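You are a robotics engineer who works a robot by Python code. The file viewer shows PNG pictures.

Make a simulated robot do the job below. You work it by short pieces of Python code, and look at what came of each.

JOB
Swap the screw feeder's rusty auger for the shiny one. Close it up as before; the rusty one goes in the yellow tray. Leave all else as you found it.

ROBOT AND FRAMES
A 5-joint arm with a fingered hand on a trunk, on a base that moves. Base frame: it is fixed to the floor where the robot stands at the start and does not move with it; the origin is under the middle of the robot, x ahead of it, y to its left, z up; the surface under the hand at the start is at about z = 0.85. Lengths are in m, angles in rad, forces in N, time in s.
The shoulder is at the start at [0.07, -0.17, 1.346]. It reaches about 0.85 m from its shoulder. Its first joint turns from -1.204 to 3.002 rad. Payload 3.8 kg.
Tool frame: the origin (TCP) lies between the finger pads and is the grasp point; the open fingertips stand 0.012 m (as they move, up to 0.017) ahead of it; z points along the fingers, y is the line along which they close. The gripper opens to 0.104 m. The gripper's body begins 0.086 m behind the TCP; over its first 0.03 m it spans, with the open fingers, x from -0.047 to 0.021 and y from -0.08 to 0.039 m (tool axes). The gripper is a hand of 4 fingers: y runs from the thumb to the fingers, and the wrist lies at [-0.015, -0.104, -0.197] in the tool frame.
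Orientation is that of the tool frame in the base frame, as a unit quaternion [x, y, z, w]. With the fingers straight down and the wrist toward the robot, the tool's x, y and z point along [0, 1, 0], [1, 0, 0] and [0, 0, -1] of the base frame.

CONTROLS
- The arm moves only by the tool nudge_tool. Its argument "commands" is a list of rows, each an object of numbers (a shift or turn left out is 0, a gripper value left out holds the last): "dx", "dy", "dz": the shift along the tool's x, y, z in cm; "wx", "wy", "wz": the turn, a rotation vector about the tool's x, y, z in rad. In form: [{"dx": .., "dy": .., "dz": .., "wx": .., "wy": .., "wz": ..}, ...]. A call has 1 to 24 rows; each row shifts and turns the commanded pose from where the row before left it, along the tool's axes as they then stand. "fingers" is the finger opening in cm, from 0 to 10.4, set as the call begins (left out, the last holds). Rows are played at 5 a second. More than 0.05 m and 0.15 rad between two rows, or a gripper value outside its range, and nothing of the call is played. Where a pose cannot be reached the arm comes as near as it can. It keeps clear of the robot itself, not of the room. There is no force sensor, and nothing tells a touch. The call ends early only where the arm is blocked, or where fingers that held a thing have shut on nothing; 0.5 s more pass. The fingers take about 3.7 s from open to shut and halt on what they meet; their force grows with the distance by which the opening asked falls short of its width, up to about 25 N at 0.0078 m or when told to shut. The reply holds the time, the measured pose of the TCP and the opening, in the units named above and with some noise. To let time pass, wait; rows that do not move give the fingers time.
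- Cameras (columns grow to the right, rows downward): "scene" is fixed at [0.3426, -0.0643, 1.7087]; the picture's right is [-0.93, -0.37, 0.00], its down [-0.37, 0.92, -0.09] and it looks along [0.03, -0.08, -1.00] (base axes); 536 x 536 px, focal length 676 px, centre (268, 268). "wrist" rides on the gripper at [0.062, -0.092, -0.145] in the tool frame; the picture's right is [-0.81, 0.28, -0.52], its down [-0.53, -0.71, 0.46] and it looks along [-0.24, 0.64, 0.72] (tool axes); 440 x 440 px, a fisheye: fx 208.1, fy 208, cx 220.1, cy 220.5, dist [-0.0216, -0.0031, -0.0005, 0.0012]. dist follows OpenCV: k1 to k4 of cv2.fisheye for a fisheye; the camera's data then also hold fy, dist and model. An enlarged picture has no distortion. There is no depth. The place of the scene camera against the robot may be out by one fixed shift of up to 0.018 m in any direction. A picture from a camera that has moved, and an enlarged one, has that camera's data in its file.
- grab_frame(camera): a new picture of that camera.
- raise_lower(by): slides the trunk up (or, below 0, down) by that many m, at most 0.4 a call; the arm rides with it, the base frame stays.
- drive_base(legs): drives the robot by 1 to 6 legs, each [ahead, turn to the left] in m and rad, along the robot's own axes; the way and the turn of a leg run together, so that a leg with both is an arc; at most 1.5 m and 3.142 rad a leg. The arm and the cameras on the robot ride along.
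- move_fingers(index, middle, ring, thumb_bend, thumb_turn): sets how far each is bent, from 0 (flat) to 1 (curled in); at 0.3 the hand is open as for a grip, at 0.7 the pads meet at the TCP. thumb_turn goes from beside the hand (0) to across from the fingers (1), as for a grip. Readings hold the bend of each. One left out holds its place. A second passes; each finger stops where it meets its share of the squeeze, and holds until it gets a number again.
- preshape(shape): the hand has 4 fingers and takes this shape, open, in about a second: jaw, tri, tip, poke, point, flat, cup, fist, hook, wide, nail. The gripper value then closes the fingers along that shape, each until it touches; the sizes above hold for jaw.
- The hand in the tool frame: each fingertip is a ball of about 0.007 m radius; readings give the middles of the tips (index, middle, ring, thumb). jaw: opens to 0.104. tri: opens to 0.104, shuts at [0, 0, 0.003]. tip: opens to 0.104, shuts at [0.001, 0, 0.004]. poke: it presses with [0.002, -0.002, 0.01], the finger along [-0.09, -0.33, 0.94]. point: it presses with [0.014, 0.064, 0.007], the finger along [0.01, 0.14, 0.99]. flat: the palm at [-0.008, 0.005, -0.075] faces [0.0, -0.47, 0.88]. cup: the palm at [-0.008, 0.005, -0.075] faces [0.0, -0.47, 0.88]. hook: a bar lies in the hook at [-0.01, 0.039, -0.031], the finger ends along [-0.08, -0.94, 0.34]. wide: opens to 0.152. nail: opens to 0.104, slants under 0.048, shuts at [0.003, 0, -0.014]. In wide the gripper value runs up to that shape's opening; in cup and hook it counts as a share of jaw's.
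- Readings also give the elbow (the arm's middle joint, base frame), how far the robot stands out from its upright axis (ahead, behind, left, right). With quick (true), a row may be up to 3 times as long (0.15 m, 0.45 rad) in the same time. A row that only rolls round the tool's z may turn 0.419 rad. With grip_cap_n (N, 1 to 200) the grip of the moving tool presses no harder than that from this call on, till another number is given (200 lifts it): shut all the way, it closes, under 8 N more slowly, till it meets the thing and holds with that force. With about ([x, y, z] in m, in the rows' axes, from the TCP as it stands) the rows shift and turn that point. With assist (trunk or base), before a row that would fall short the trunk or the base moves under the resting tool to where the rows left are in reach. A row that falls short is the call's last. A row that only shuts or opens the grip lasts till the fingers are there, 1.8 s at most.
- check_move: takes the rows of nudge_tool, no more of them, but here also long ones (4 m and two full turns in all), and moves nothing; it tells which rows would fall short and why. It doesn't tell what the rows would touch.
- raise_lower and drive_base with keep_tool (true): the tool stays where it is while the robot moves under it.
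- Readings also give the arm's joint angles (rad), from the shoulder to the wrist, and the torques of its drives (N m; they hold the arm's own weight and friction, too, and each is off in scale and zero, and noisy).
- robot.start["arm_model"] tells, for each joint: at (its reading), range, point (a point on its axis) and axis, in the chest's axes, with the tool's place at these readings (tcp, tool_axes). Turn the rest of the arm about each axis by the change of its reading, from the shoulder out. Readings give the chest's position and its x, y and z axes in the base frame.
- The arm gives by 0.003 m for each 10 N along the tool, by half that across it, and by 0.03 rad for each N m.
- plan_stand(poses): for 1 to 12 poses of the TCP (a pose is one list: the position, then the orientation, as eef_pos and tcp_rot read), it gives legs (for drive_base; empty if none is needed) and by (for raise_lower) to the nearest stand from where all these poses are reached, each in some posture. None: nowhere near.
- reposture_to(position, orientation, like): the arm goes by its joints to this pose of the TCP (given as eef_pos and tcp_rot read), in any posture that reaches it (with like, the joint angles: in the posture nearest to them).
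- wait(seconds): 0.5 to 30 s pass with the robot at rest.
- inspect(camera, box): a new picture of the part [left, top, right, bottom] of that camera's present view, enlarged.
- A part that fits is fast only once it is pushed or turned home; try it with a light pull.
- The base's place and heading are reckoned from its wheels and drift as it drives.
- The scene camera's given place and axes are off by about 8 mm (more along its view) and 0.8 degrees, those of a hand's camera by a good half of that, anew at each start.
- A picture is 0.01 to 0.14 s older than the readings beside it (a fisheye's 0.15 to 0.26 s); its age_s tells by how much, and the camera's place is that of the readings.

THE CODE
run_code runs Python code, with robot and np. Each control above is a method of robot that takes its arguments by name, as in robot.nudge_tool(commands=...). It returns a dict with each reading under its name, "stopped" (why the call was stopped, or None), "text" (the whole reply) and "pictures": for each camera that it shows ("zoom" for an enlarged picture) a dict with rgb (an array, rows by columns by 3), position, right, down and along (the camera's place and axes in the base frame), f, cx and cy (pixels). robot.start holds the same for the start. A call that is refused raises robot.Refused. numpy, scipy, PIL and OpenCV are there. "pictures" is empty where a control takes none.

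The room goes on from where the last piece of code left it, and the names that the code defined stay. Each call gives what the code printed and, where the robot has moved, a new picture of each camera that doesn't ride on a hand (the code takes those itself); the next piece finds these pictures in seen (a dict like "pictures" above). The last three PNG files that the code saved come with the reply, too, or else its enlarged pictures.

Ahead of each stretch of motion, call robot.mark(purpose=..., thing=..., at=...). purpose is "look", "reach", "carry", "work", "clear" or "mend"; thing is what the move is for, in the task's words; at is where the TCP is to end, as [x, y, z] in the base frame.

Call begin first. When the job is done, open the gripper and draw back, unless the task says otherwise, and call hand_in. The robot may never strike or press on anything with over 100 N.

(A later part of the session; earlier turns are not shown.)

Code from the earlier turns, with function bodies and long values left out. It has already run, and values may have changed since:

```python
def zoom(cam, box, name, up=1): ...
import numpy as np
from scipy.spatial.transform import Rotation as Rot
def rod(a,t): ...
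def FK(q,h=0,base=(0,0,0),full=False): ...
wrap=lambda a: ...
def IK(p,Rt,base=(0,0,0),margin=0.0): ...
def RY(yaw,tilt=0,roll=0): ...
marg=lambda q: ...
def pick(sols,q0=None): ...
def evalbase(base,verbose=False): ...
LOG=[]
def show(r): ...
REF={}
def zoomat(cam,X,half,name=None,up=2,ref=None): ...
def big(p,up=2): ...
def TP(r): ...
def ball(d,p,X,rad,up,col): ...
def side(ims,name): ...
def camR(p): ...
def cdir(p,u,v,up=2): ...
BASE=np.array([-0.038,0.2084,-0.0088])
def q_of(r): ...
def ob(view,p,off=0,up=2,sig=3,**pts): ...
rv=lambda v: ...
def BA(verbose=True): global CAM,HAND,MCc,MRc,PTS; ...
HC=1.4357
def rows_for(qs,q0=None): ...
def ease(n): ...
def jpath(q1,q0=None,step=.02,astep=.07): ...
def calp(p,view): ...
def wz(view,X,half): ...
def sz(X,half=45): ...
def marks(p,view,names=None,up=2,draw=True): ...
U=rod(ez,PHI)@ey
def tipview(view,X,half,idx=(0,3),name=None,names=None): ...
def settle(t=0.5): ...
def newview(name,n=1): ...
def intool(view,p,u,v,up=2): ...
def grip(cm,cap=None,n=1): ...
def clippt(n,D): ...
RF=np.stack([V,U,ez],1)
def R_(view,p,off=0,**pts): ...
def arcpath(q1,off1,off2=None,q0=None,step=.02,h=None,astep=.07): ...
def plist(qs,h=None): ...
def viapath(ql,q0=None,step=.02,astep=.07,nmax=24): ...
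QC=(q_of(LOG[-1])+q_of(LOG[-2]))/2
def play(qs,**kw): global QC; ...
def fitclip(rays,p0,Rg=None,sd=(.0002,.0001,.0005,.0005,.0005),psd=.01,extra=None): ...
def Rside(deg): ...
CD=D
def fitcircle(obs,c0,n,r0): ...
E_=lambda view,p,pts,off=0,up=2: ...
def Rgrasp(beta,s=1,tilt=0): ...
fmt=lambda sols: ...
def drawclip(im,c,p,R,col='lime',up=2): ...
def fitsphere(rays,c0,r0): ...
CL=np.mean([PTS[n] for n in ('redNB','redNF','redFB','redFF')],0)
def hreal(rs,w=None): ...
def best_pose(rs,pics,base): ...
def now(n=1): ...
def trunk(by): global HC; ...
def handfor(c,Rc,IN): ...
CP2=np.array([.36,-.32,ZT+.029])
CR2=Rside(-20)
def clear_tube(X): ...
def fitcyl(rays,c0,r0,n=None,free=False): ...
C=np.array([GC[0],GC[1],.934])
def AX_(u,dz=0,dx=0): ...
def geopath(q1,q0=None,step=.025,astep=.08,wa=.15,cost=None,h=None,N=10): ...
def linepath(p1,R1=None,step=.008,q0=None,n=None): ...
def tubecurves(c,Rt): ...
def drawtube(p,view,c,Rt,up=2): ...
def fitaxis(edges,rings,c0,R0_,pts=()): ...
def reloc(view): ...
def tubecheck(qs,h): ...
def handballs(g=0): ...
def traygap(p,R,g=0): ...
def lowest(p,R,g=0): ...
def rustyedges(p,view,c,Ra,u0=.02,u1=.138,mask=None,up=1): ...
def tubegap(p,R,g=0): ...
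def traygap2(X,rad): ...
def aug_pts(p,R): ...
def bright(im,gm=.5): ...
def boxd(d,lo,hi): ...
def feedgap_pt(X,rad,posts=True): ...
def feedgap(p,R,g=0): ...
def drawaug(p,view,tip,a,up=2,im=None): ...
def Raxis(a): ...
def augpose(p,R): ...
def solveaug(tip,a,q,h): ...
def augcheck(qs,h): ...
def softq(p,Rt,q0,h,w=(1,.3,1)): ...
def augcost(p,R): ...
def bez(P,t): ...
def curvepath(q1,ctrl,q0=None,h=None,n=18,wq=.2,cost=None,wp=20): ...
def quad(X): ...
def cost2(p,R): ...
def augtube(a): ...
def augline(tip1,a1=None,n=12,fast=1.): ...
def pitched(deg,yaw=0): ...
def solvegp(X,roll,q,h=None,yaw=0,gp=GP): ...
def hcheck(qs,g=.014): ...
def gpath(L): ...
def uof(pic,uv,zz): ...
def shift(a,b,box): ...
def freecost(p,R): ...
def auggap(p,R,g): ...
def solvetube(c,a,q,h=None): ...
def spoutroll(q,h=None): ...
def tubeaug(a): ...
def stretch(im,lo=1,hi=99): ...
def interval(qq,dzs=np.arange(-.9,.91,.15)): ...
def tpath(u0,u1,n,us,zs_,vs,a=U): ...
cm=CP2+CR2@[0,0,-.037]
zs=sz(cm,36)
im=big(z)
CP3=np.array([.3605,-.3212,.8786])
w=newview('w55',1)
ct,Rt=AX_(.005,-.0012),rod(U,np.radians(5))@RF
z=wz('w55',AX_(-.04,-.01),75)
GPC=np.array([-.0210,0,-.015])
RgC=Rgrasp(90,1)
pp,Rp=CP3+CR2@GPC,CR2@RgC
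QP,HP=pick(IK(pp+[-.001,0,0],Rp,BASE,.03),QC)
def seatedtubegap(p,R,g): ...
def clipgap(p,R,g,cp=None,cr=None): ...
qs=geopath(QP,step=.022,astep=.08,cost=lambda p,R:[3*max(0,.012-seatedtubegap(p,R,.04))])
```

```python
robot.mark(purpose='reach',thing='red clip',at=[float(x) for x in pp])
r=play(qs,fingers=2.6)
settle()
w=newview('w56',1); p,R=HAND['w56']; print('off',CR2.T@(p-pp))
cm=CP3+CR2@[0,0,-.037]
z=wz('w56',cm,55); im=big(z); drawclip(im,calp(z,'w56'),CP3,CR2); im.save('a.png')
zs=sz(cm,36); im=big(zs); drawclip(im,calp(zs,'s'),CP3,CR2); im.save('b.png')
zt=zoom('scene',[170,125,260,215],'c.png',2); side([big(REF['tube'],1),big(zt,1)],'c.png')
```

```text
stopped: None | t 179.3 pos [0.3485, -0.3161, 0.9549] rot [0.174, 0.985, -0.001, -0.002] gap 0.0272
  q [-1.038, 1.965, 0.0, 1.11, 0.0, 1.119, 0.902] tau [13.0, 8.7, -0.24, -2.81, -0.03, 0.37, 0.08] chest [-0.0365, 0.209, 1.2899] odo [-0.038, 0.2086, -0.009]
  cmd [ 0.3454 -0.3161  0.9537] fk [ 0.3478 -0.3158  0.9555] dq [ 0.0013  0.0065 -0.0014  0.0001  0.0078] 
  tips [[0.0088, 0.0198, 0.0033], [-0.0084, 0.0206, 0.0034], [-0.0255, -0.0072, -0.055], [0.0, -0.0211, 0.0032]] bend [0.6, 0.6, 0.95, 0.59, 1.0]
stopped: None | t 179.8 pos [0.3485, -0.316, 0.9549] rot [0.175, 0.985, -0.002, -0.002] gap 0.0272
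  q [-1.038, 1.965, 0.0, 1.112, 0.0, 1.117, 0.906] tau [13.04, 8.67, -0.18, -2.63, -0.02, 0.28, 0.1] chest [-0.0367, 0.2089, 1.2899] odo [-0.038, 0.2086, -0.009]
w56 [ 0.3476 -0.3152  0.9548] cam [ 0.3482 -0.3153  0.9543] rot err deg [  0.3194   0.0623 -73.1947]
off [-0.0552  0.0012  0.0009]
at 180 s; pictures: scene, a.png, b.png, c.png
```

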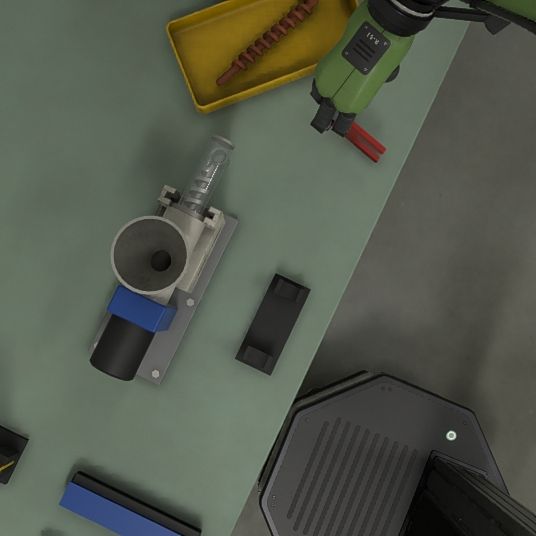

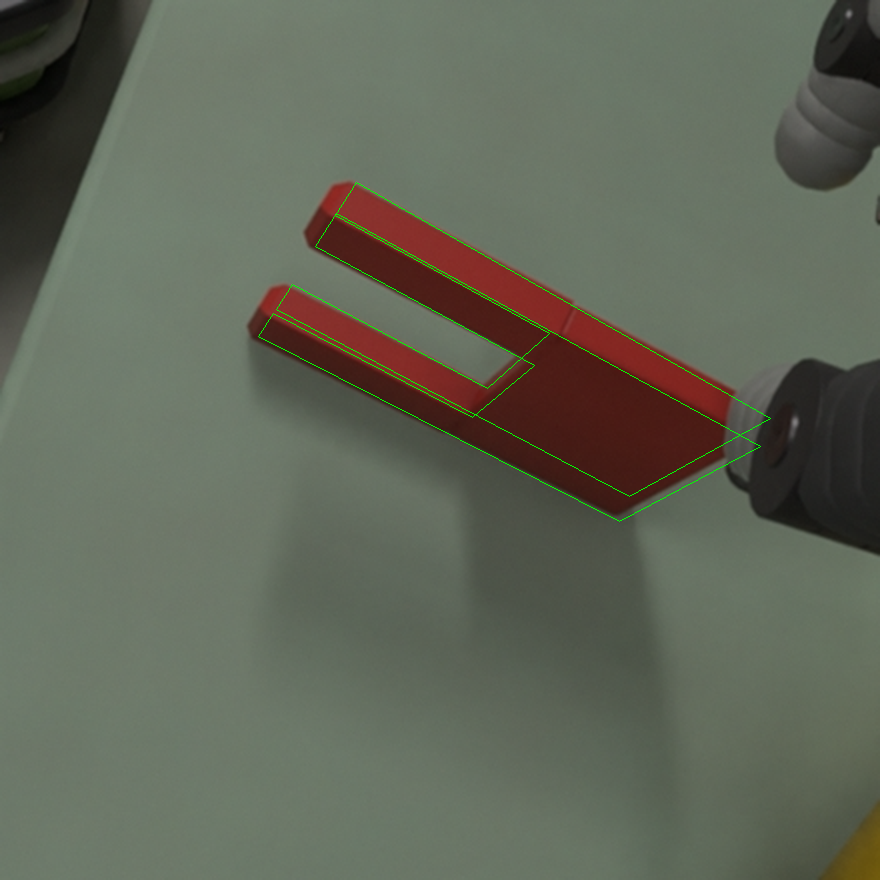

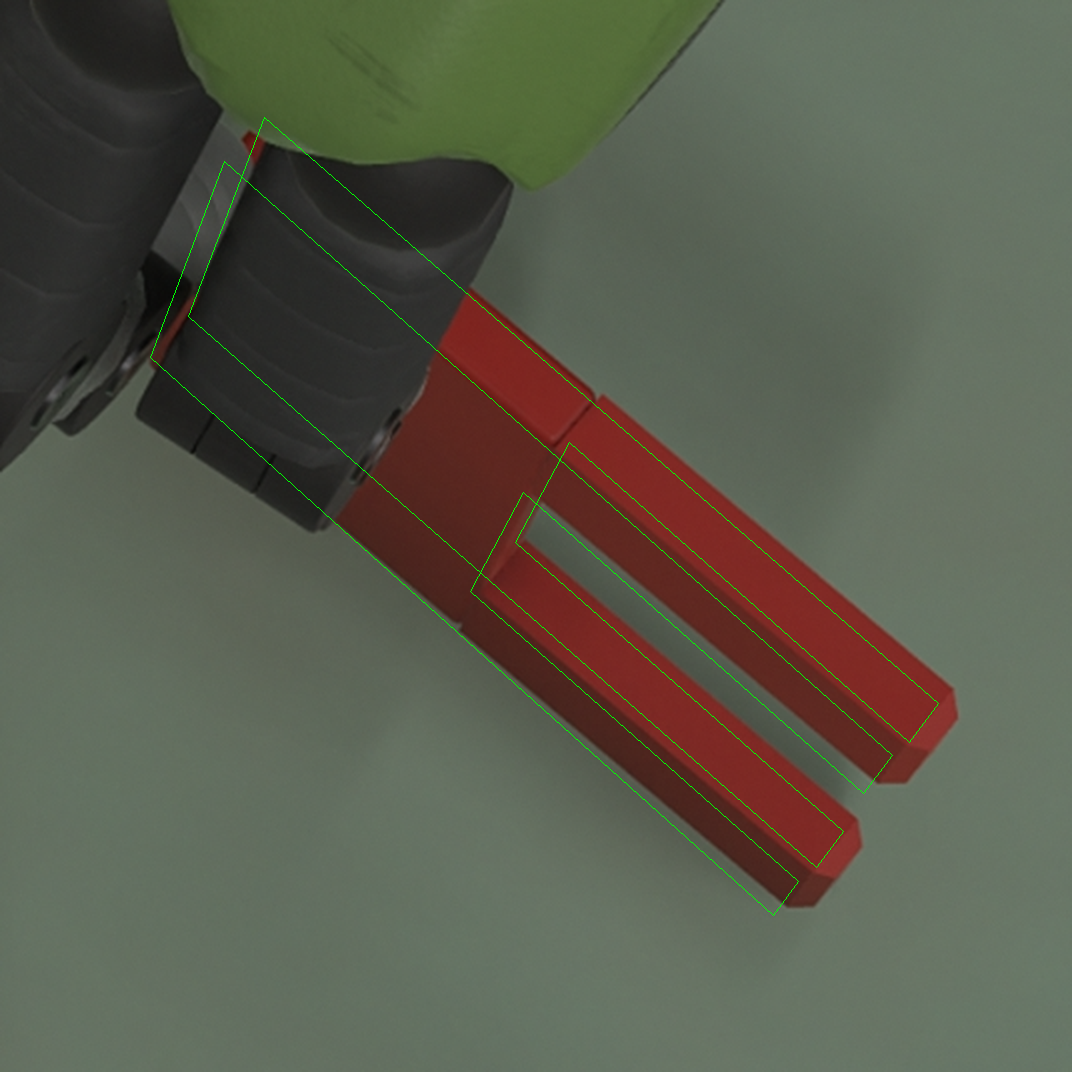

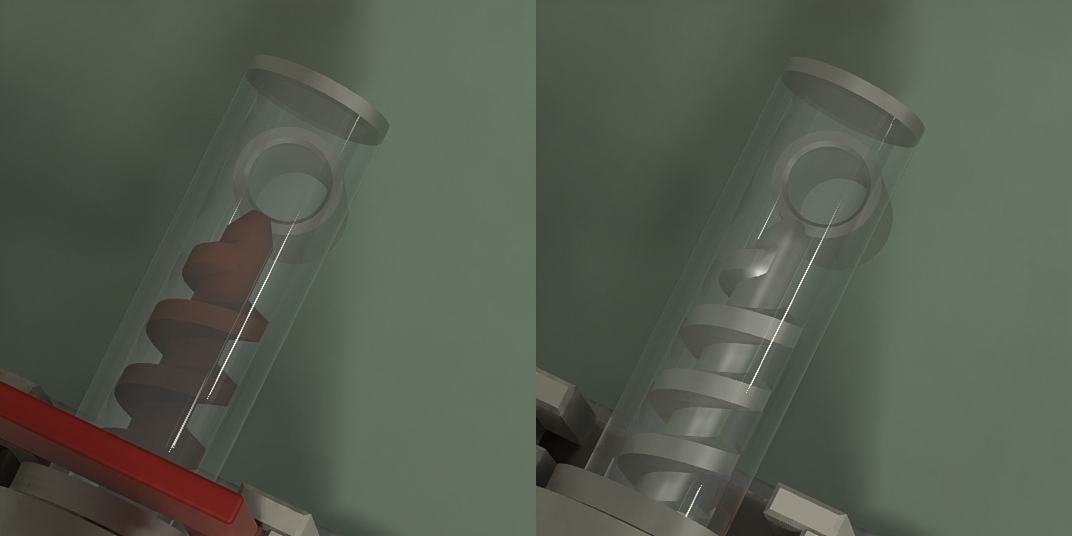

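```python
rays=R_('w56',z,NBb=(353,181),NFb=(332,213),FFb=(252,338),fBb=(288,284),fFb=(271,311),FFt=(616,515),NBj=(574,303))+R_('s',zs,NFb=(953,688),NBb=(922,731),NFj=(599,395),NBj=(557,447),fFb=(858,819),fBb=(815,867),FBb=(785,906),FBj=(461,627))
cp,cr,cd=fitclip(rays,CP3,CR2,extra=lambda p_,R_:[(p_[2]-.8786)/.0005,R_[2,1]/.005,R_[2,2]/.005])
print('tcp in clip',cr.T@(p-cp))
trunk(-.0548)
settle()
w=newview('w57',1); p,R=HAND['w57']; print('tcp in clip',cr.T@(p-cp))
z=tipview('w57',cp+cr@[-.01,0,-.03],70,idx=(0,1,3),name='a.png'); im=big(z); drawclip(im,calp(z,'w57'),cp,cr); im.save('b.png')
```

```text
top [ 0.3597 -0.3205  0.8799] +- [0.0003 0.0002 0.0003] rot deg (own axes) [-1.1704  0.1874  0.067 ] +- [0.1683 0.1606 0.2244] 
dims [0.0579 0.0057 0.0354 0.0726 0.0137] res {'NBb': 1.42, 'NFb': 0.29, 'FFb': 0.29, 'fBb': 0.32, 'fFb': 0.2, 'FFt': 0.33, 'NBj': 0.1, 'NFj': 0.37, 'FBb': 0.42, 'FBj': 0.28}
tcp in clip [-0.0748  0.0012 -0.0133]
stopped: None | t 181.1 pos [0.3494, -0.3156, 0.9007] rot [0.175, 0.985, -0.002, -0.002] gap 0.0272
  q [-1.038, 1.967, 0.0, 1.112, 0.0, 1.117, 0.906] tau [12.63, 7.66, -0.19, -2.47, 0.01, 0.23, 0.04] chest [-0.0372, 0.2082, 1.2351] odo [-0.038, 0.2086, -0.009]
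  cmd [ 0.3454 -0.3161  0.8989] now [ 0.3482 -0.315   0.9007] dq [ 0.0013  0.0085  0.0006 -0.0019  0.0118] h 1.2352 [-0.687, 0.253]
stopped: None | t 181.6 pos [0.3504, -0.3151, 0.9002] rot [0.175, 0.985, -0.002, -0.002] gap 0.0272
  q [-1.038, 1.965, 0.0, 1.114, 0.0, 1.115, 0.906] tau [13.12, 7.82, 0.01, -2.68, -0.04, 0.34, 0.08] chest [-0.0372, 0.208, 1.2351] odo [-0.038, 0.2086, -0.009]
w57 [ 0.3476 -0.3148  0.9001] cam [ 0.3488 -0.314   0.9001] rot err deg [  0.3194   0.0623 -73.1947]
tcp in clip [-0.0201  0.0015 -0.0133]
{'plateNF': (741, 1)}
tips [[ 0.3462 -0.2932  0.8967]
 [ 0.3626 -0.2984  0.8966]
 [ 0.3403 -0.3346  0.8969]]
at 182 s; pictures: scene, a.png, b.png
```

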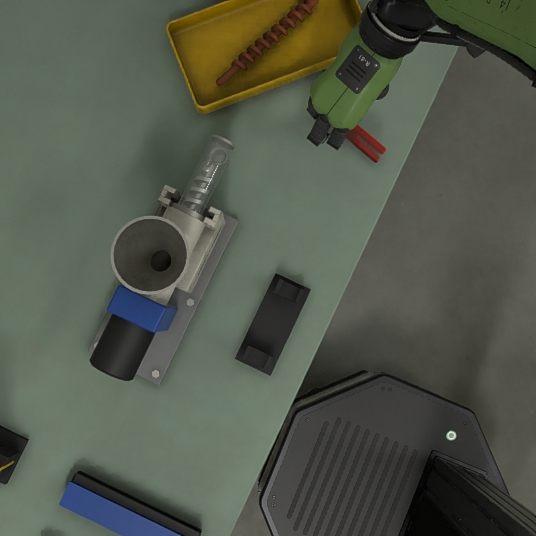

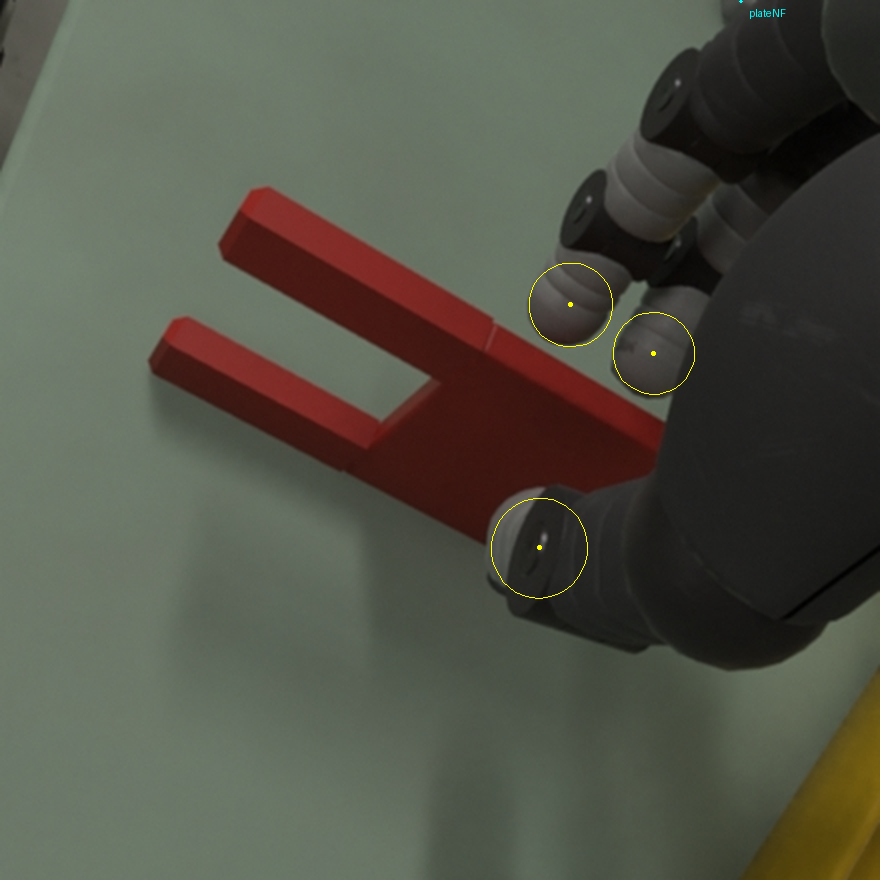

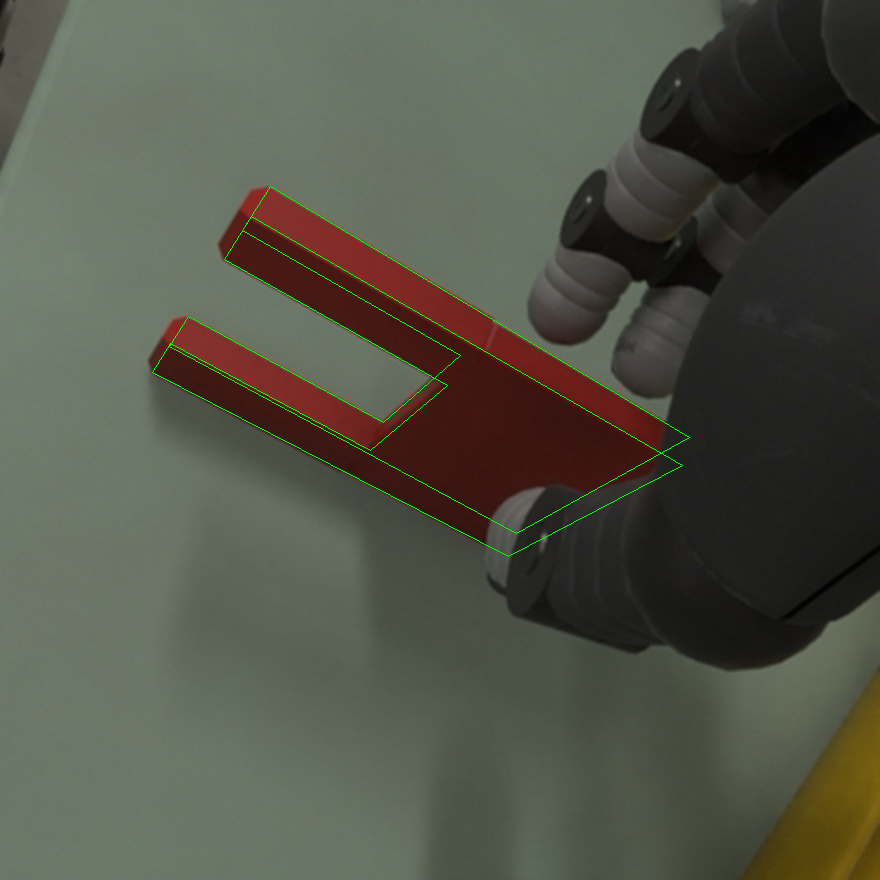

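```python
qs=linepath(FK(QC,HC,BASE)[0]+cr@[0,-.0008,-.002],n=1)
r=play(qs+[qs[-1]]*4,fingers=0,grip_cap_n=14)
settle()
w=newview('w58',1); p,R=HAND['w58']; print('tcp in clip',cr.T@(p-cp))
z=tipview('w58',cp+cr@[-.01,0,-.03],70,idx=(0,1,3),name='a.png'); im=big(z); drawclip(im,calp(z,'w58'),cp,cr); im.save('b.png')
CIN=(R.T@(cp-[0,0,.0008]-p),R.T@cr)
pi,Ri=handfor(CL,RF,CIN); sol=[s for s in IK(pi,Ri,BASE,.03) if s[1]>1.1]; print(sol, feedgap(pi,Ri,.002))
```

```text
stopped: None | t 183.0 pos [0.346, -0.3153, 0.9012] rot [0.175, 0.985, 0.004, 0.0] gap 0.0032
  q [-1.033, 1.957, 0.0, 1.11, 0.0, 1.127, 0.901] tau [13.02, 8.58, -0.43, -2.53, -0.01, 0.28, 0.04] chest [-0.0373, 0.2082, 1.2351] odo [-0.038, 0.2086, -0.009]
  cmd [ 0.3433 -0.3162  0.8989] fk [ 0.3461 -0.3153  0.9014] dq [ 0.0039  0.0063 -0.0003  0.0008  0.0115] 
  tips [[0.0084, 0.0049, 0.0035], [-0.0095, 0.0068, 0.0043], [-0.0255, -0.0072, -0.055], [0.0013, -0.0132, 0.0025]] bend [0.7, 0.7, 0.95, 0.66, 1.0]
stopped: None | t 183.5 pos [0.346, -0.3153, 0.9009] rot [0.175, 0.985, 0.004, -0.001] gap 0.0031
  q [-1.033, 1.955, 0.0, 1.11, 0.0, 1.127, 0.901] tau [13.08, 8.26, -0.07, -2.75, -0.05, 0.34, 0.07] chest [-0.0372, 0.208, 1.2351] odo [-0.038, 0.2086, -0.009]
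w58 [ 0.3455 -0.3155  0.9009] cam [ 0.3472 -0.3143  0.9009] rot err deg [ -0.2821   0.4333 -73.1476]
tcp in clip [-0.021   0.0002 -0.0151]
{'plateNF': (727, 2)}
tips [[ 0.3393 -0.3079  0.8975]
 [ 0.3561 -0.3137  0.8977]
 [ 0.3416 -0.3255  0.8988]]
[(array([-0.4047,  1.0303,  1.7532,  0.5376, -0.6426]), np.float64(1.2569677810971747))] 0.002292810358083335
at 183 s; pictures: scene, a.png, b.png
```

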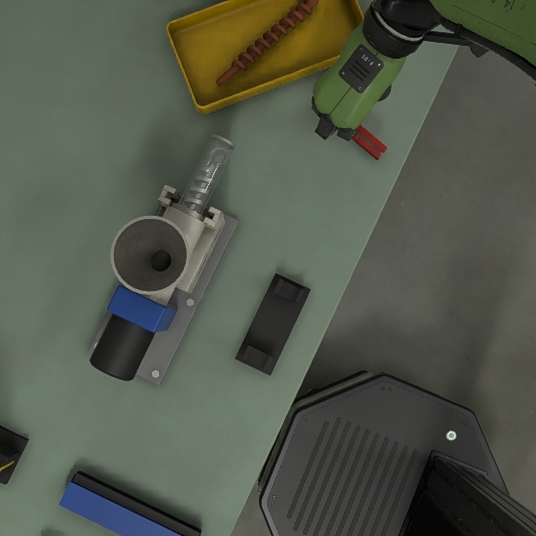

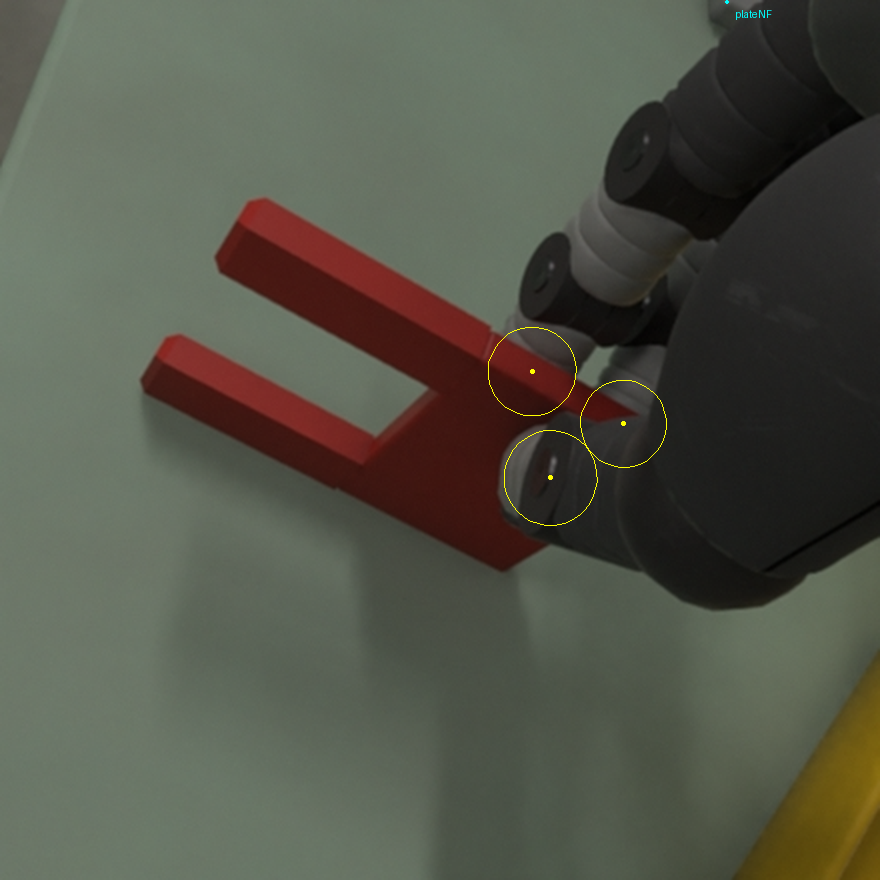

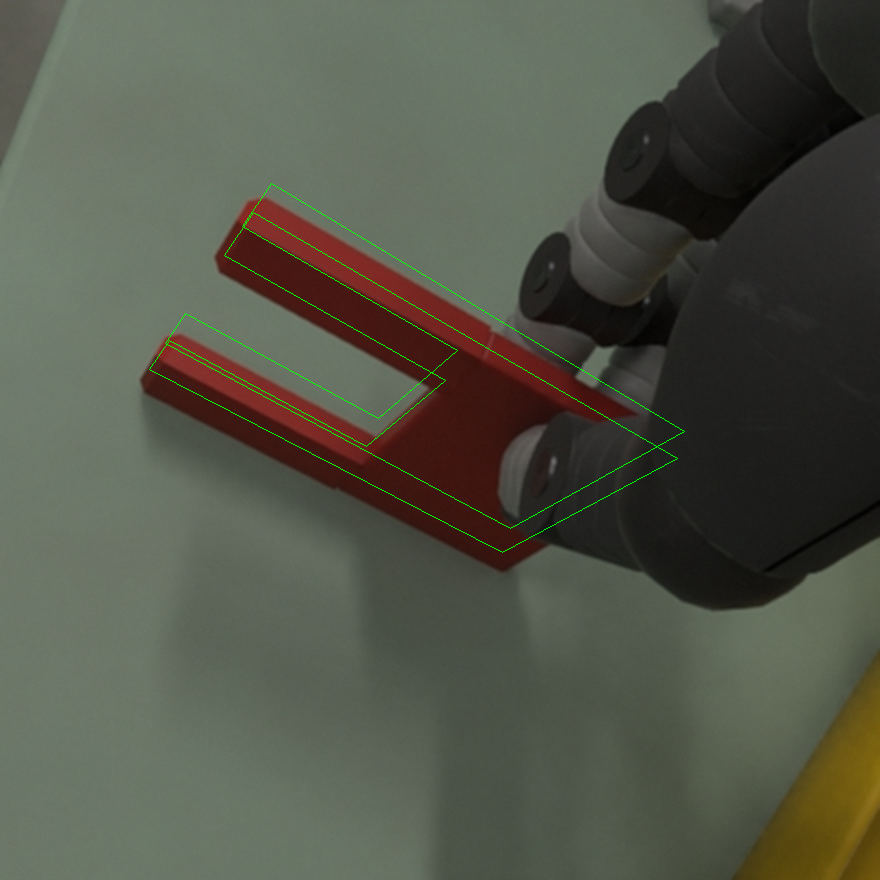

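```python
robot.mark(purpose='carry',thing='red clip',at=[float(x) for x in pi+[0,0,.048]])
trunk(1.305-HC)
settle()
w=newview('w59',1); p,R=HAND['w59']; cp,cr=p+R@(CIN[0]+[0,-.0033,0]),R@CIN[1]
z=wz('w59',cp+cr@[0,0,-.04],48); big(z).save('a.png'); im=big(z); drawclip(im,calp(z,'w59'),cp,cr); im.save('c.png')
zs=sz(cp+cr@[0,0,-.04],34); bright(big(zs),.8).save('b.png')
print(LOG[-1]['fingertips'])
```

```text
stopped: None | t 184.9 pos [0.347, -0.3151, 0.9684] rot [0.175, 0.985, 0.004, -0.001] gap 0.0021
  q [-1.035, 1.955, 0.0, 1.11, 0.0, 1.127, 0.899] tau [13.98, 9.05, -0.09, -3.06, -0.03, 0.42, 0.11] chest [-0.0362, 0.2085, 1.3042] odo [-0.038, 0.2086, -0.009]
  cmd [ 0.3433 -0.3162  0.9687] now [ 0.3448 -0.3155  0.9689] dq [ 0.0019  0.0043 -0.0003  0.0008  0.0095] h 1.305 [-0.757, 0.183]
stopped: None | t 185.4 pos [0.347, -0.3156, 0.9699] rot [0.175, 0.985, 0.004, 0.0] gap 0.0021
  q [-1.033, 1.957, 0.0, 1.11, 0.0, 1.127, 0.901] tau [13.46, 8.79, -0.02, -2.61, -0.03, 0.34, 0.06] chest [-0.0362, 0.2087, 1.3042] odo [-0.038, 0.2086, -0.009]
w59 [ 0.3461 -0.3153  0.9703] cam [ 0.3479 -0.3164  0.9704] rot err deg [ -0.247    0.3813 -73.2461]
[[0.0091, 0.0039, 0.0036], [-0.0087, 0.0049, 0.0042], [-0.025, -0.0052, -0.0657], [0.0001, -0.0107, 0.002]]
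at 185 s; pictures: scene, a.png, c.png, b.png
```

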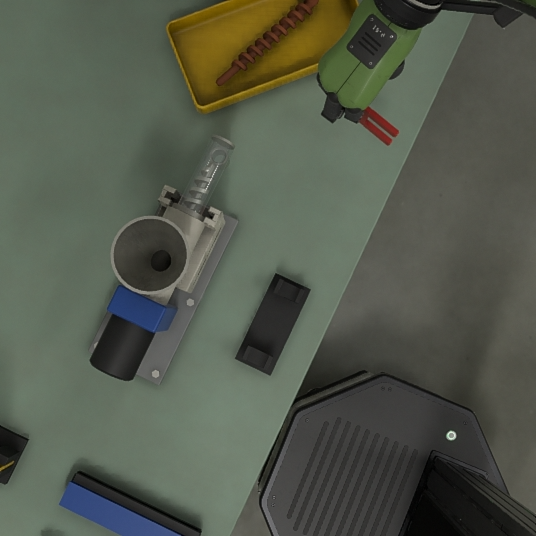

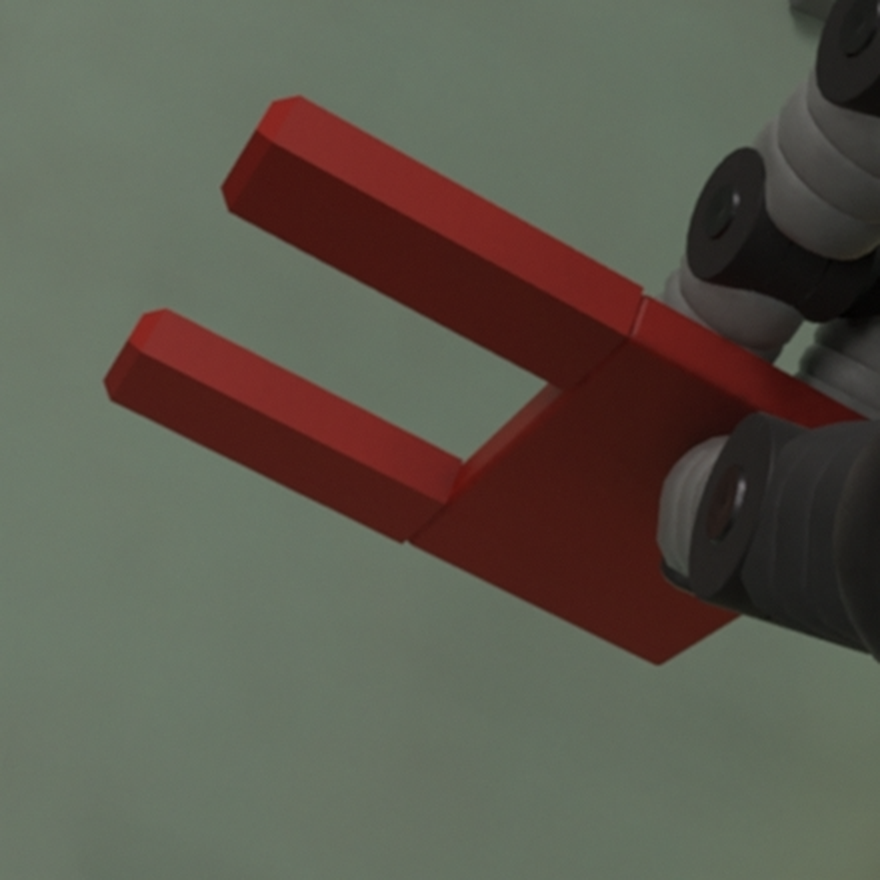

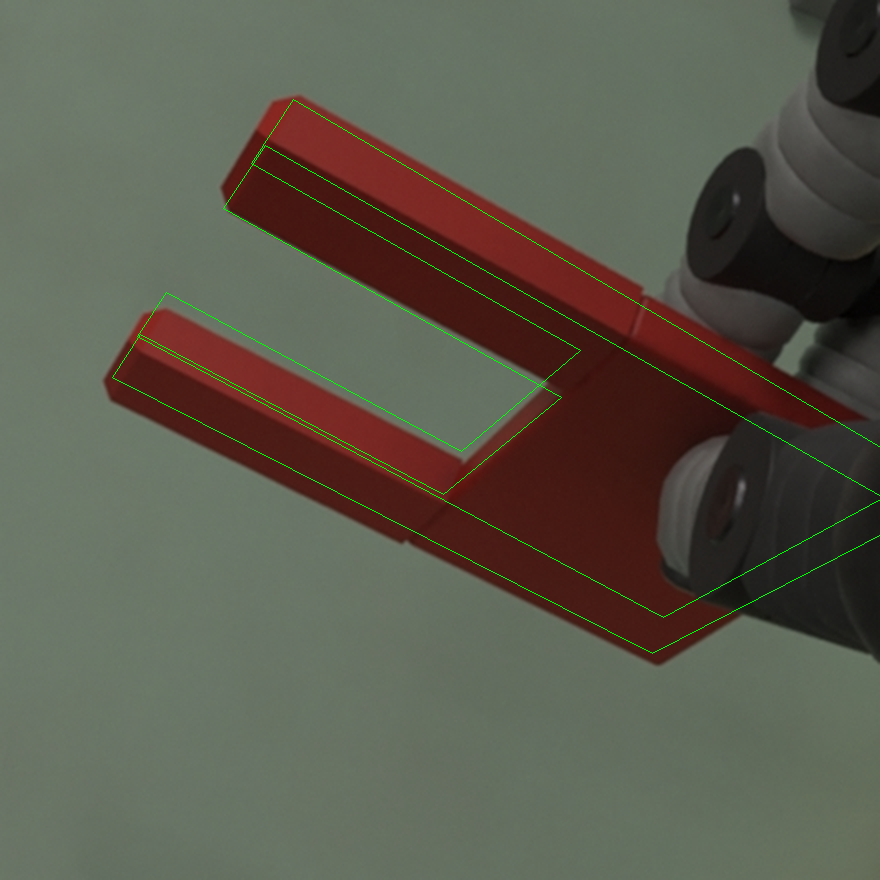

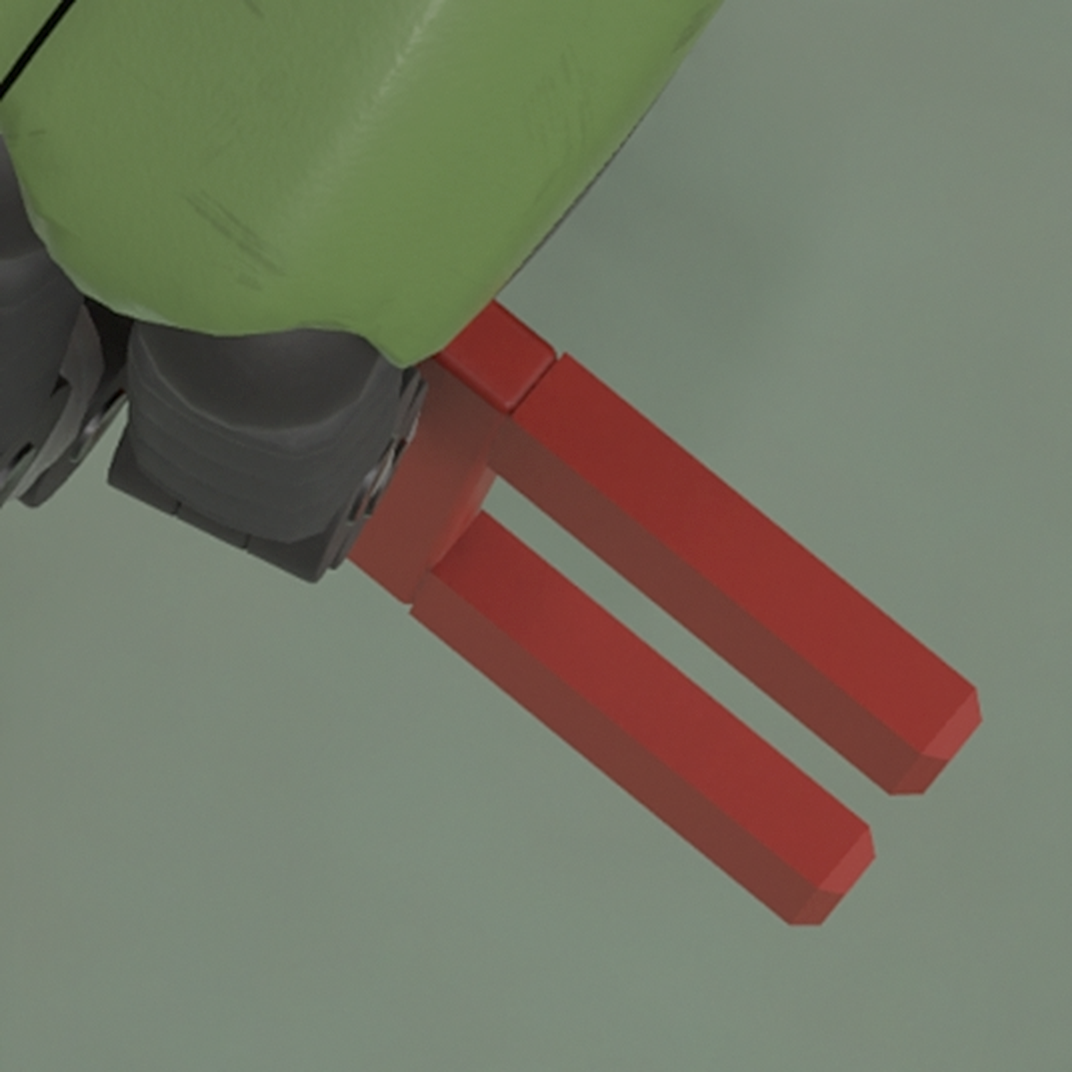

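```python
rays=R_('w59',z,NBj=(642,288),NFj=(627,337),FFj=(404,542),fBj=(462,460),fFj=(446,503),NBb=(300,96),NFb=(274,143),nFb=(229,211),fBb=(166,308),fFb=(142,350),FFb=(111,400),FFt=(658,665))
rs=R_('s',zs,NFj=(565,353),NBj=(511,414),NFb=(975,687),NBb=(922,755),nBb=(891,794),fFb=(869,826),fBb=(819,889),FBb=(790,924),FBj=(410,611),fBj=(431,570),fFj=(482,511))
a1=fitclip(rays,cp,cr,sd=(.0001,.0005,.001,.001,.001))
a2=fitclip(rs,cp,cr,sd=(.0005,.0005,.0001,.001,.001),psd=.002)
cp,cr,cd=fitclip(rays+rs,cp,cr,sd=(.0002,.0005,.001,.001,.001))
for a in (a1,a2,(cp,cr)): print(R.T@(a[0]-p),np.degrees(Rot.from_matrix(R.T@a[1]@RgC).as_rotvec()))
```

```text
top [ 0.36   -0.323   0.9485] +- [0.0011 0.0009 0.0021] rot deg (own axes) [-0.8237 -0.7041 -3.1562] +- [0.4981 0.3122 0.2856] 
dims [0.0578 0.0059 0.0359 0.0731 0.0132] res {'NBj': 0.13, 'NFj': 0.09, 'FFj': 0.19, 'fBj': 0.11, 'fFj': 0.08, 'NBb': 0.06, 'NFb': 0.13, 'nFb': 0.05, 'fBb': 0.08, 'fFb': 0.04, 'FFb': 0.1, 'FFt': 0.11}
top [ 0.3597 -0.3241  0.9486] +- [0.0002 0.0007 0.0019] rot deg (own axes) [-0.871  -0.5746 -2.9369] +- [0.3031 0.2235 0.2994] 
dims [0.0578 0.0059 0.0356 0.0729 0.013 ] res {'NFj': 0.07, 'NBj': 0.14, 'NFb': 0.12, 'NBb': 0.15, 'nBb': 0.03, 'fFb': 0.11, 'fBb': 0.08, 'FBb': 0.06, 'FBj': 0.04, 'fBj': 0.02, 'fFj': 0.1}
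top [ 0.3595 -0.3235  0.9497] +- [0.0003 0.0002 0.0002] rot deg (own axes) [-0.8841 -0.6272 -2.9023] +- [0.1721 0.16   0.1961] 
dims [0.0578 0.0058 0.0355 0.0726 0.0131] res {'NBj': 0.43, 'NFj': 0.25, 'FFj': 0.21, 'fBj': 0.28, 'fFj': 0.18, 'NBb': 0.12, 'NFb': 0.29, 'nFb': 0.21, 'fBb': 0.06, 'fFb': 0.23, 'FFb': 0.09, 'FFt': 0.13, 'nBb': 0.13, 'FBb': 0.18, 'FBj': 0.28}
[-0.0158 -0.0026  0.0217] [ 3.535  -0.7164 -2.2982]
[-0.0159 -0.0037  0.0216] [ 3.3174 -0.5839 -2.345 ]
[-0.0155 -0.0033  0.0205] [ 3.2821 -0.636  -2.3583]
at 185 s; pictures: none, as the robot has not moved
```

```python
CD=np.array([.0578,.0059,.0357,.073,.0131])
CIN=(np.array([-.0158,-.0027,.0215]),rv(np.radians([3.42,-.66,-2.32]))@RgC.T)
pi,Ri=handfor(CL,RF,CIN); sol=[s for s in IK(pi+[-.001,0,0],Ri,BASE,.03) if s[1]>1.1]; print(sol, feedgap(pi,Ri,.002))
QI,HI_=sol[0]; print('above by',HC-HI_)
CPTS=np.array([[x,0,z_] for x in (-.026,-.019,.019,.026) for z_ in (-.072,-.06,-.045,-.03,-.003)]+[[0,0,-.033],[0,0,-.003]])
def tubeptgap(X,rad):
    d=RF.T@(X-C); return np.hypot(max(0,np.hypot(d[0],d[2]+.002)-.0155),max(0,-.087-d[1]))-rad
def clipclear(p,R):
    P=p+(CIN[0]+CPTS@CIN[1].T)@R.T
    return min(min(feedgap_pt(X,.003),tubeptgap(X,.003)) for X in P), P[:,2].min()
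def ccheck(qs,h=None):
    h=HC if h is None else h
    for a in qs:
        p,R,J,e,w_=FK(a,h,BASE,True); cam=p+R@[.062,-.101,-.151]
        print(p,np.degrees(Rot.from_matrix(RY(0).T@R).as_rotvec()).round(0),'m',round(marg(a),2),'clip',np.round(clipclear(p,R),3),'hand',round(feedgap(p,R,.002),3),round(seatedtubegap(p,R,.002),3),'cam',cam.round(3),'elb',e.round(2),'wr',w_.round(2))
def ccost(p,R):
    P=p+(CIN[0]+CPTS[[0,15,19]]@CIN[1].T)@R.T
    return [3*max(0,.011-min(feedgap_pt(X,.003),tubeptgap(X,.003))) for X in P]
qs=geopath(QI,step=.02,astep=.085,cost=ccost,N=16)
ccheck(qs)
print(robot.check_move(commands=rows_for(qs))['text'][:200])
```

```text
[(array([-0.4054,  1.0761,  1.7463,  0.5872, -0.5897]), np.float64(1.2466647867853449))] 0.0017449808917969697
above by 0.05833521321465507
[ 0.3468 -0.3123  0.97  ] [ -3.  -1. -74.] m 0.14 clip [0.13 0.92] hand 0.15 0.111 cam [ 0.249 -0.389  1.116] elb [ 0.15 -0.28  1.34] wr [ 0.32 -0.42  1.16]
[ 0.3516 -0.3069  0.9719] [ -5.  -2. -75.] m 0.17 clip [0.121 0.919] hand 0.145 0.108 cam [ 0.248 -0.387  1.112] elb [ 0.14 -0.28  1.34] wr [ 0.32 -0.42  1.16]
[ 0.3574 -0.3003  0.9743] [ -9.  -3. -76.] m 0.21 clip [0.109 0.919] hand 0.14 0.102 cam [ 0.247 -0.384  1.107] elb [ 0.13 -0.28  1.34] wr [ 0.31 -0.41  1.16]
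[ 0.3639 -0.2926  0.977 ] [-13.  -5. -77.] m 0.25 clip [0.096 0.918] hand 0.134 0.095 cam [ 0.246 -0.38   1.101] elb [ 0.12 -0.29  1.34] wr [ 0.31 -0.41  1.16]
[ 0.3711 -0.2839  0.9803] [-17.  -8. -78.] m 0.29 clip [0.082 0.918] hand 0.127 0.089 cam [ 0.246 -0.375  1.094] elb [ 0.11 -0.29  1.34] wr [ 0.3  -0.4   1.16]
[ 0.3787 -0.2743  0.984 ] [-22. -10. -79.] m 0.34 clip [0.067 0.919] hand 0.119 0.083 cam [ 0.247 -0.369  1.086] elb [ 0.1  -0.29  1.33] wr [ 0.3  -0.39  1.15]
[ 0.3866 -0.2639  0.9881] [-27. -13. -80.] m 0.38 clip [0.052 0.92 ] hand 0.11 0.076 cam [ 0.248 -0.363  1.077] elb [ 0.09 -0.3   1.33] wr [ 0.29 -0.39  1.15]
[ 0.3946 -0.2529  0.9927] [-32. -16. -81.] m 0.43 clip [0.039 0.922] hand 0.101 0.07 cam [ 0.251 -0.356  1.067] elb [ 0.08 -0.3   1.32] wr [ 0.29 -0.38  1.14]
[ 0.4025 -0.2415  0.9976] [-38. -20. -82.] m 0.47 clip [0.03  0.925] hand 0.091 0.068 cam [ 0.254 -0.348  1.057] elb [ 0.07 -0.3   1.31] wr [ 0.29 -0.37  1.14]
[ 0.4102 -0.2298  1.0028] [-43. -24. -82.] m 0.52 clip [0.028 0.93 ] hand 0.083 0.066 cam [ 0.258 -0.339  1.047] elb [ 0.06 -0.3   1.3 ] wr [ 0.28 -0.36  1.13]
[ 0.4174 -0.218   1.0084] [-48. -28. -82.] m 0.56 clip [0.025 0.935] hand 0.076 0.065 cam [ 0.264 -0.329  1.037] elb [ 0.05 -0.3   1.28] wr [ 0.28 -0.35  1.12]
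[ 0.424  -0.2063  1.0142] [-53. -32. -82.] m 0.59 clip [0.02  0.941] hand 0.07 0.067 cam [ 0.27  -0.32   1.027] elb [ 0.04 -0.3   1.27] wr [ 0.28 -0.34  1.11]
[ 0.43   -0.1948  1.0202] [-58. -36. -82.] m 0.63 clip [0.014 0.948] hand 0.063 0.068 cam [ 0.276 -0.31   1.019] elb [ 0.03 -0.3   1.25] wr [ 0.27 -0.33  1.11]
[ 0.4354 -0.1838  1.026 ] [-62. -41. -81.] m 0.66 clip [0.01  0.956] hand 0.053 0.071 cam [ 0.283 -0.299  1.011] elb [ 0.02 -0.3   1.24] wr [ 0.27 -0.32  1.1 ]
[ 0.441 -0.174  1.029] [-65. -46. -79.] m 0.68 clip [0.01  0.961] hand 0.043 0.071 cam [ 0.289 -0.288  1.002] elb [ 0.02 -0.29  1.22] wr [ 0.27 -0.31  1.09]
[ 0.4452 -0.1649  1.0287] [-68. -51. -77.] m 0.7 clip [0.012 0.963] hand 0.034 0.069 cam [ 0.292 -0.275  0.992] elb [ 0.01 -0.29  1.2 ] wr [ 0.27 -0.29  1.08]
[ 0.4483 -0.1566  1.0284] [-69. -55. -75.] m 0.71 clip [0.016 0.965] hand 0.025 0.068 cam [ 0.295 -0.263  0.982] elb [ 0.   -0.28  1.18] wr [ 0.26 -0.28  1.07]
[ 0.4508 -0.1496  1.0286] [-71. -60. -73.] m 0.73 clip [0.019 0.968] hand 0.019 0.067 cam [ 0.298 -0.253  0.975] elb [-0.   -0.27  1.17] wr [ 0.26 -0.26  1.06]
[ 0.4526 -0.1438  1.0289] [-72. -63. -72.] m 0.74 clip [0.018 0.971] hand 0.013 0.067 cam [ 0.3   -0.244  0.969] elb [-0.01 -0.27  1.16] wr [ 0.26 -0.25  1.05]
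[ 0.4538 -0.1395  1.0292] [-72. -65. -70.] m 0.75 clip [0.018 0.973] hand 0.009 0.067 cam [ 0.302 -0.238  0.965] elb [-0.01 -0.26  1.15] wr [ 0.26 -0.24  1.04]
every row is in reach
fingertips at the last pose, as now bent (base frame): [[0.462, -0.135, 1.021], [0.462, -0.134, 1.039], [0.392, -0.145, 1.056], [0.46, -0.15, 1.03]]
at 185 s; pictures: scene
```

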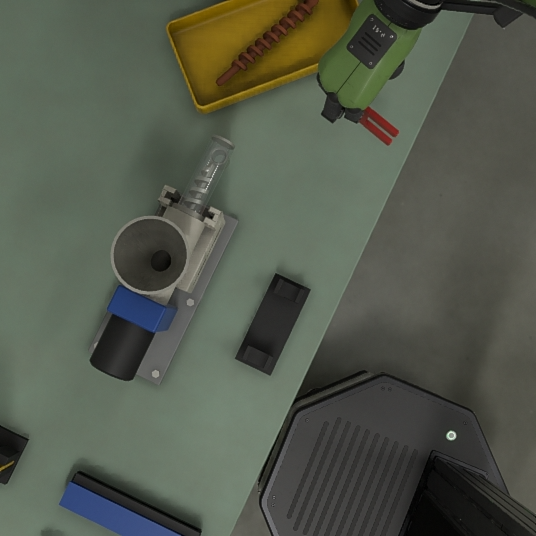

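```python
robot.mark(purpose='carry',thing='red clip',at=[float(x) for x in FK(QI,HC,BASE)[0]])
r=play(qs)
settle()
w=newview('w60',1); p,R=HAND['w60']; cp,cr=p+R@CIN[0],R@CIN[1]
print('pred top',RF.T@(cp-CL),np.degrees(Rot.from_matrix(RF.T@cr).as_rotvec()))
z=wz('w60',AX_(0,.045),75); im=marks(z,'w60'); drawclip(im,calp(z,'w60'),cp,cr); im.save('a.png')
zs=sz(AX_(0,.05),42); im=marks(zs,'s'); drawclip(im,calp(zs,'s'),cp,cr); im.save('b.png')
big(w).save('c.png')
```

```text
stopped: None | t 189.9 pos [0.4562, -0.1397, 1.0313] rot [0.017, 0.712, 0.011, 0.702] gap 0.0021
  q [-0.403, 1.077, 0.0, 1.754, 0.0, 0.569, -0.586] tau [6.93, 12.0, 0.15, 2.39, -0.04, 0.46, 0.06] chest [-0.0374, 0.2087, 1.3059] odo [-0.038, 0.2086, -0.009]
  cmd [ 0.4538 -0.1395  1.0292] fk [ 0.4556 -0.1393  1.0299] dq [ 0.0024  0.0009  0.0077 -0.0182  0.0037] 
  tips [[0.0091, 0.0039, 0.0036], [-0.0087, 0.0049, 0.0042], [-0.025, -0.0052, -0.0657], [0.0001, -0.0107, 0.002]] bend [0.7, 0.7, 1.0, 0.66, 1.0]
stopped: None | t 190.4 pos [0.4563, -0.1399, 1.0314] rot [0.017, 0.712, 0.011, 0.702] gap 0.0021
  q [-0.403, 1.079, 0.0, 1.752, 0.0, 0.569, -0.585] tau [6.22, 12.28, -0.24, 2.41, -0.04, 0.49, 0.05] chest [-0.0373, 0.2087, 1.3059] odo [-0.038, 0.2086, -0.009]
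w60 [ 0.4558 -0.1403  1.0308] cam [ 0.4578 -0.1403  1.0304] rot err deg [-71.647  -65.5704 -70.2981]
pred top [ 0.0011 -0.0009  0.0598] [-0.2041  0.3579 -0.5132]
{'blueFB': (652, 57), 'blueFF': (617, 111), 'hop': (795, 268), 'postFBo': (347, 365), 'postFFi': (301, 409), 'postFFo': (290, 441), 'postNBi': (406, 204), 'postNBo': (425, 151), 'postNFi': (339, 286), 'postNFo': (355, 234), 'redFB': (517, 471), 'redFF': (507, 490), 'redNB': (617, 338), 'redNF': (607, 360)}
{'postFBo': (175, 538), 'postFFi': (417, 406), 'postFFo': (275, 338), 'postNBi': (755, 816), 'postNBo': (898, 884), 'postNFi': (852, 614), 'postNFo': (998, 681), 'redFB': (219, 410), 'redFF': (244, 359), 'redNB': (828, 698), 'redNF': (852, 646), 'rtip': (893, 38)}
at 190 s; pictures: scene, a.png, b.png, c.png
```

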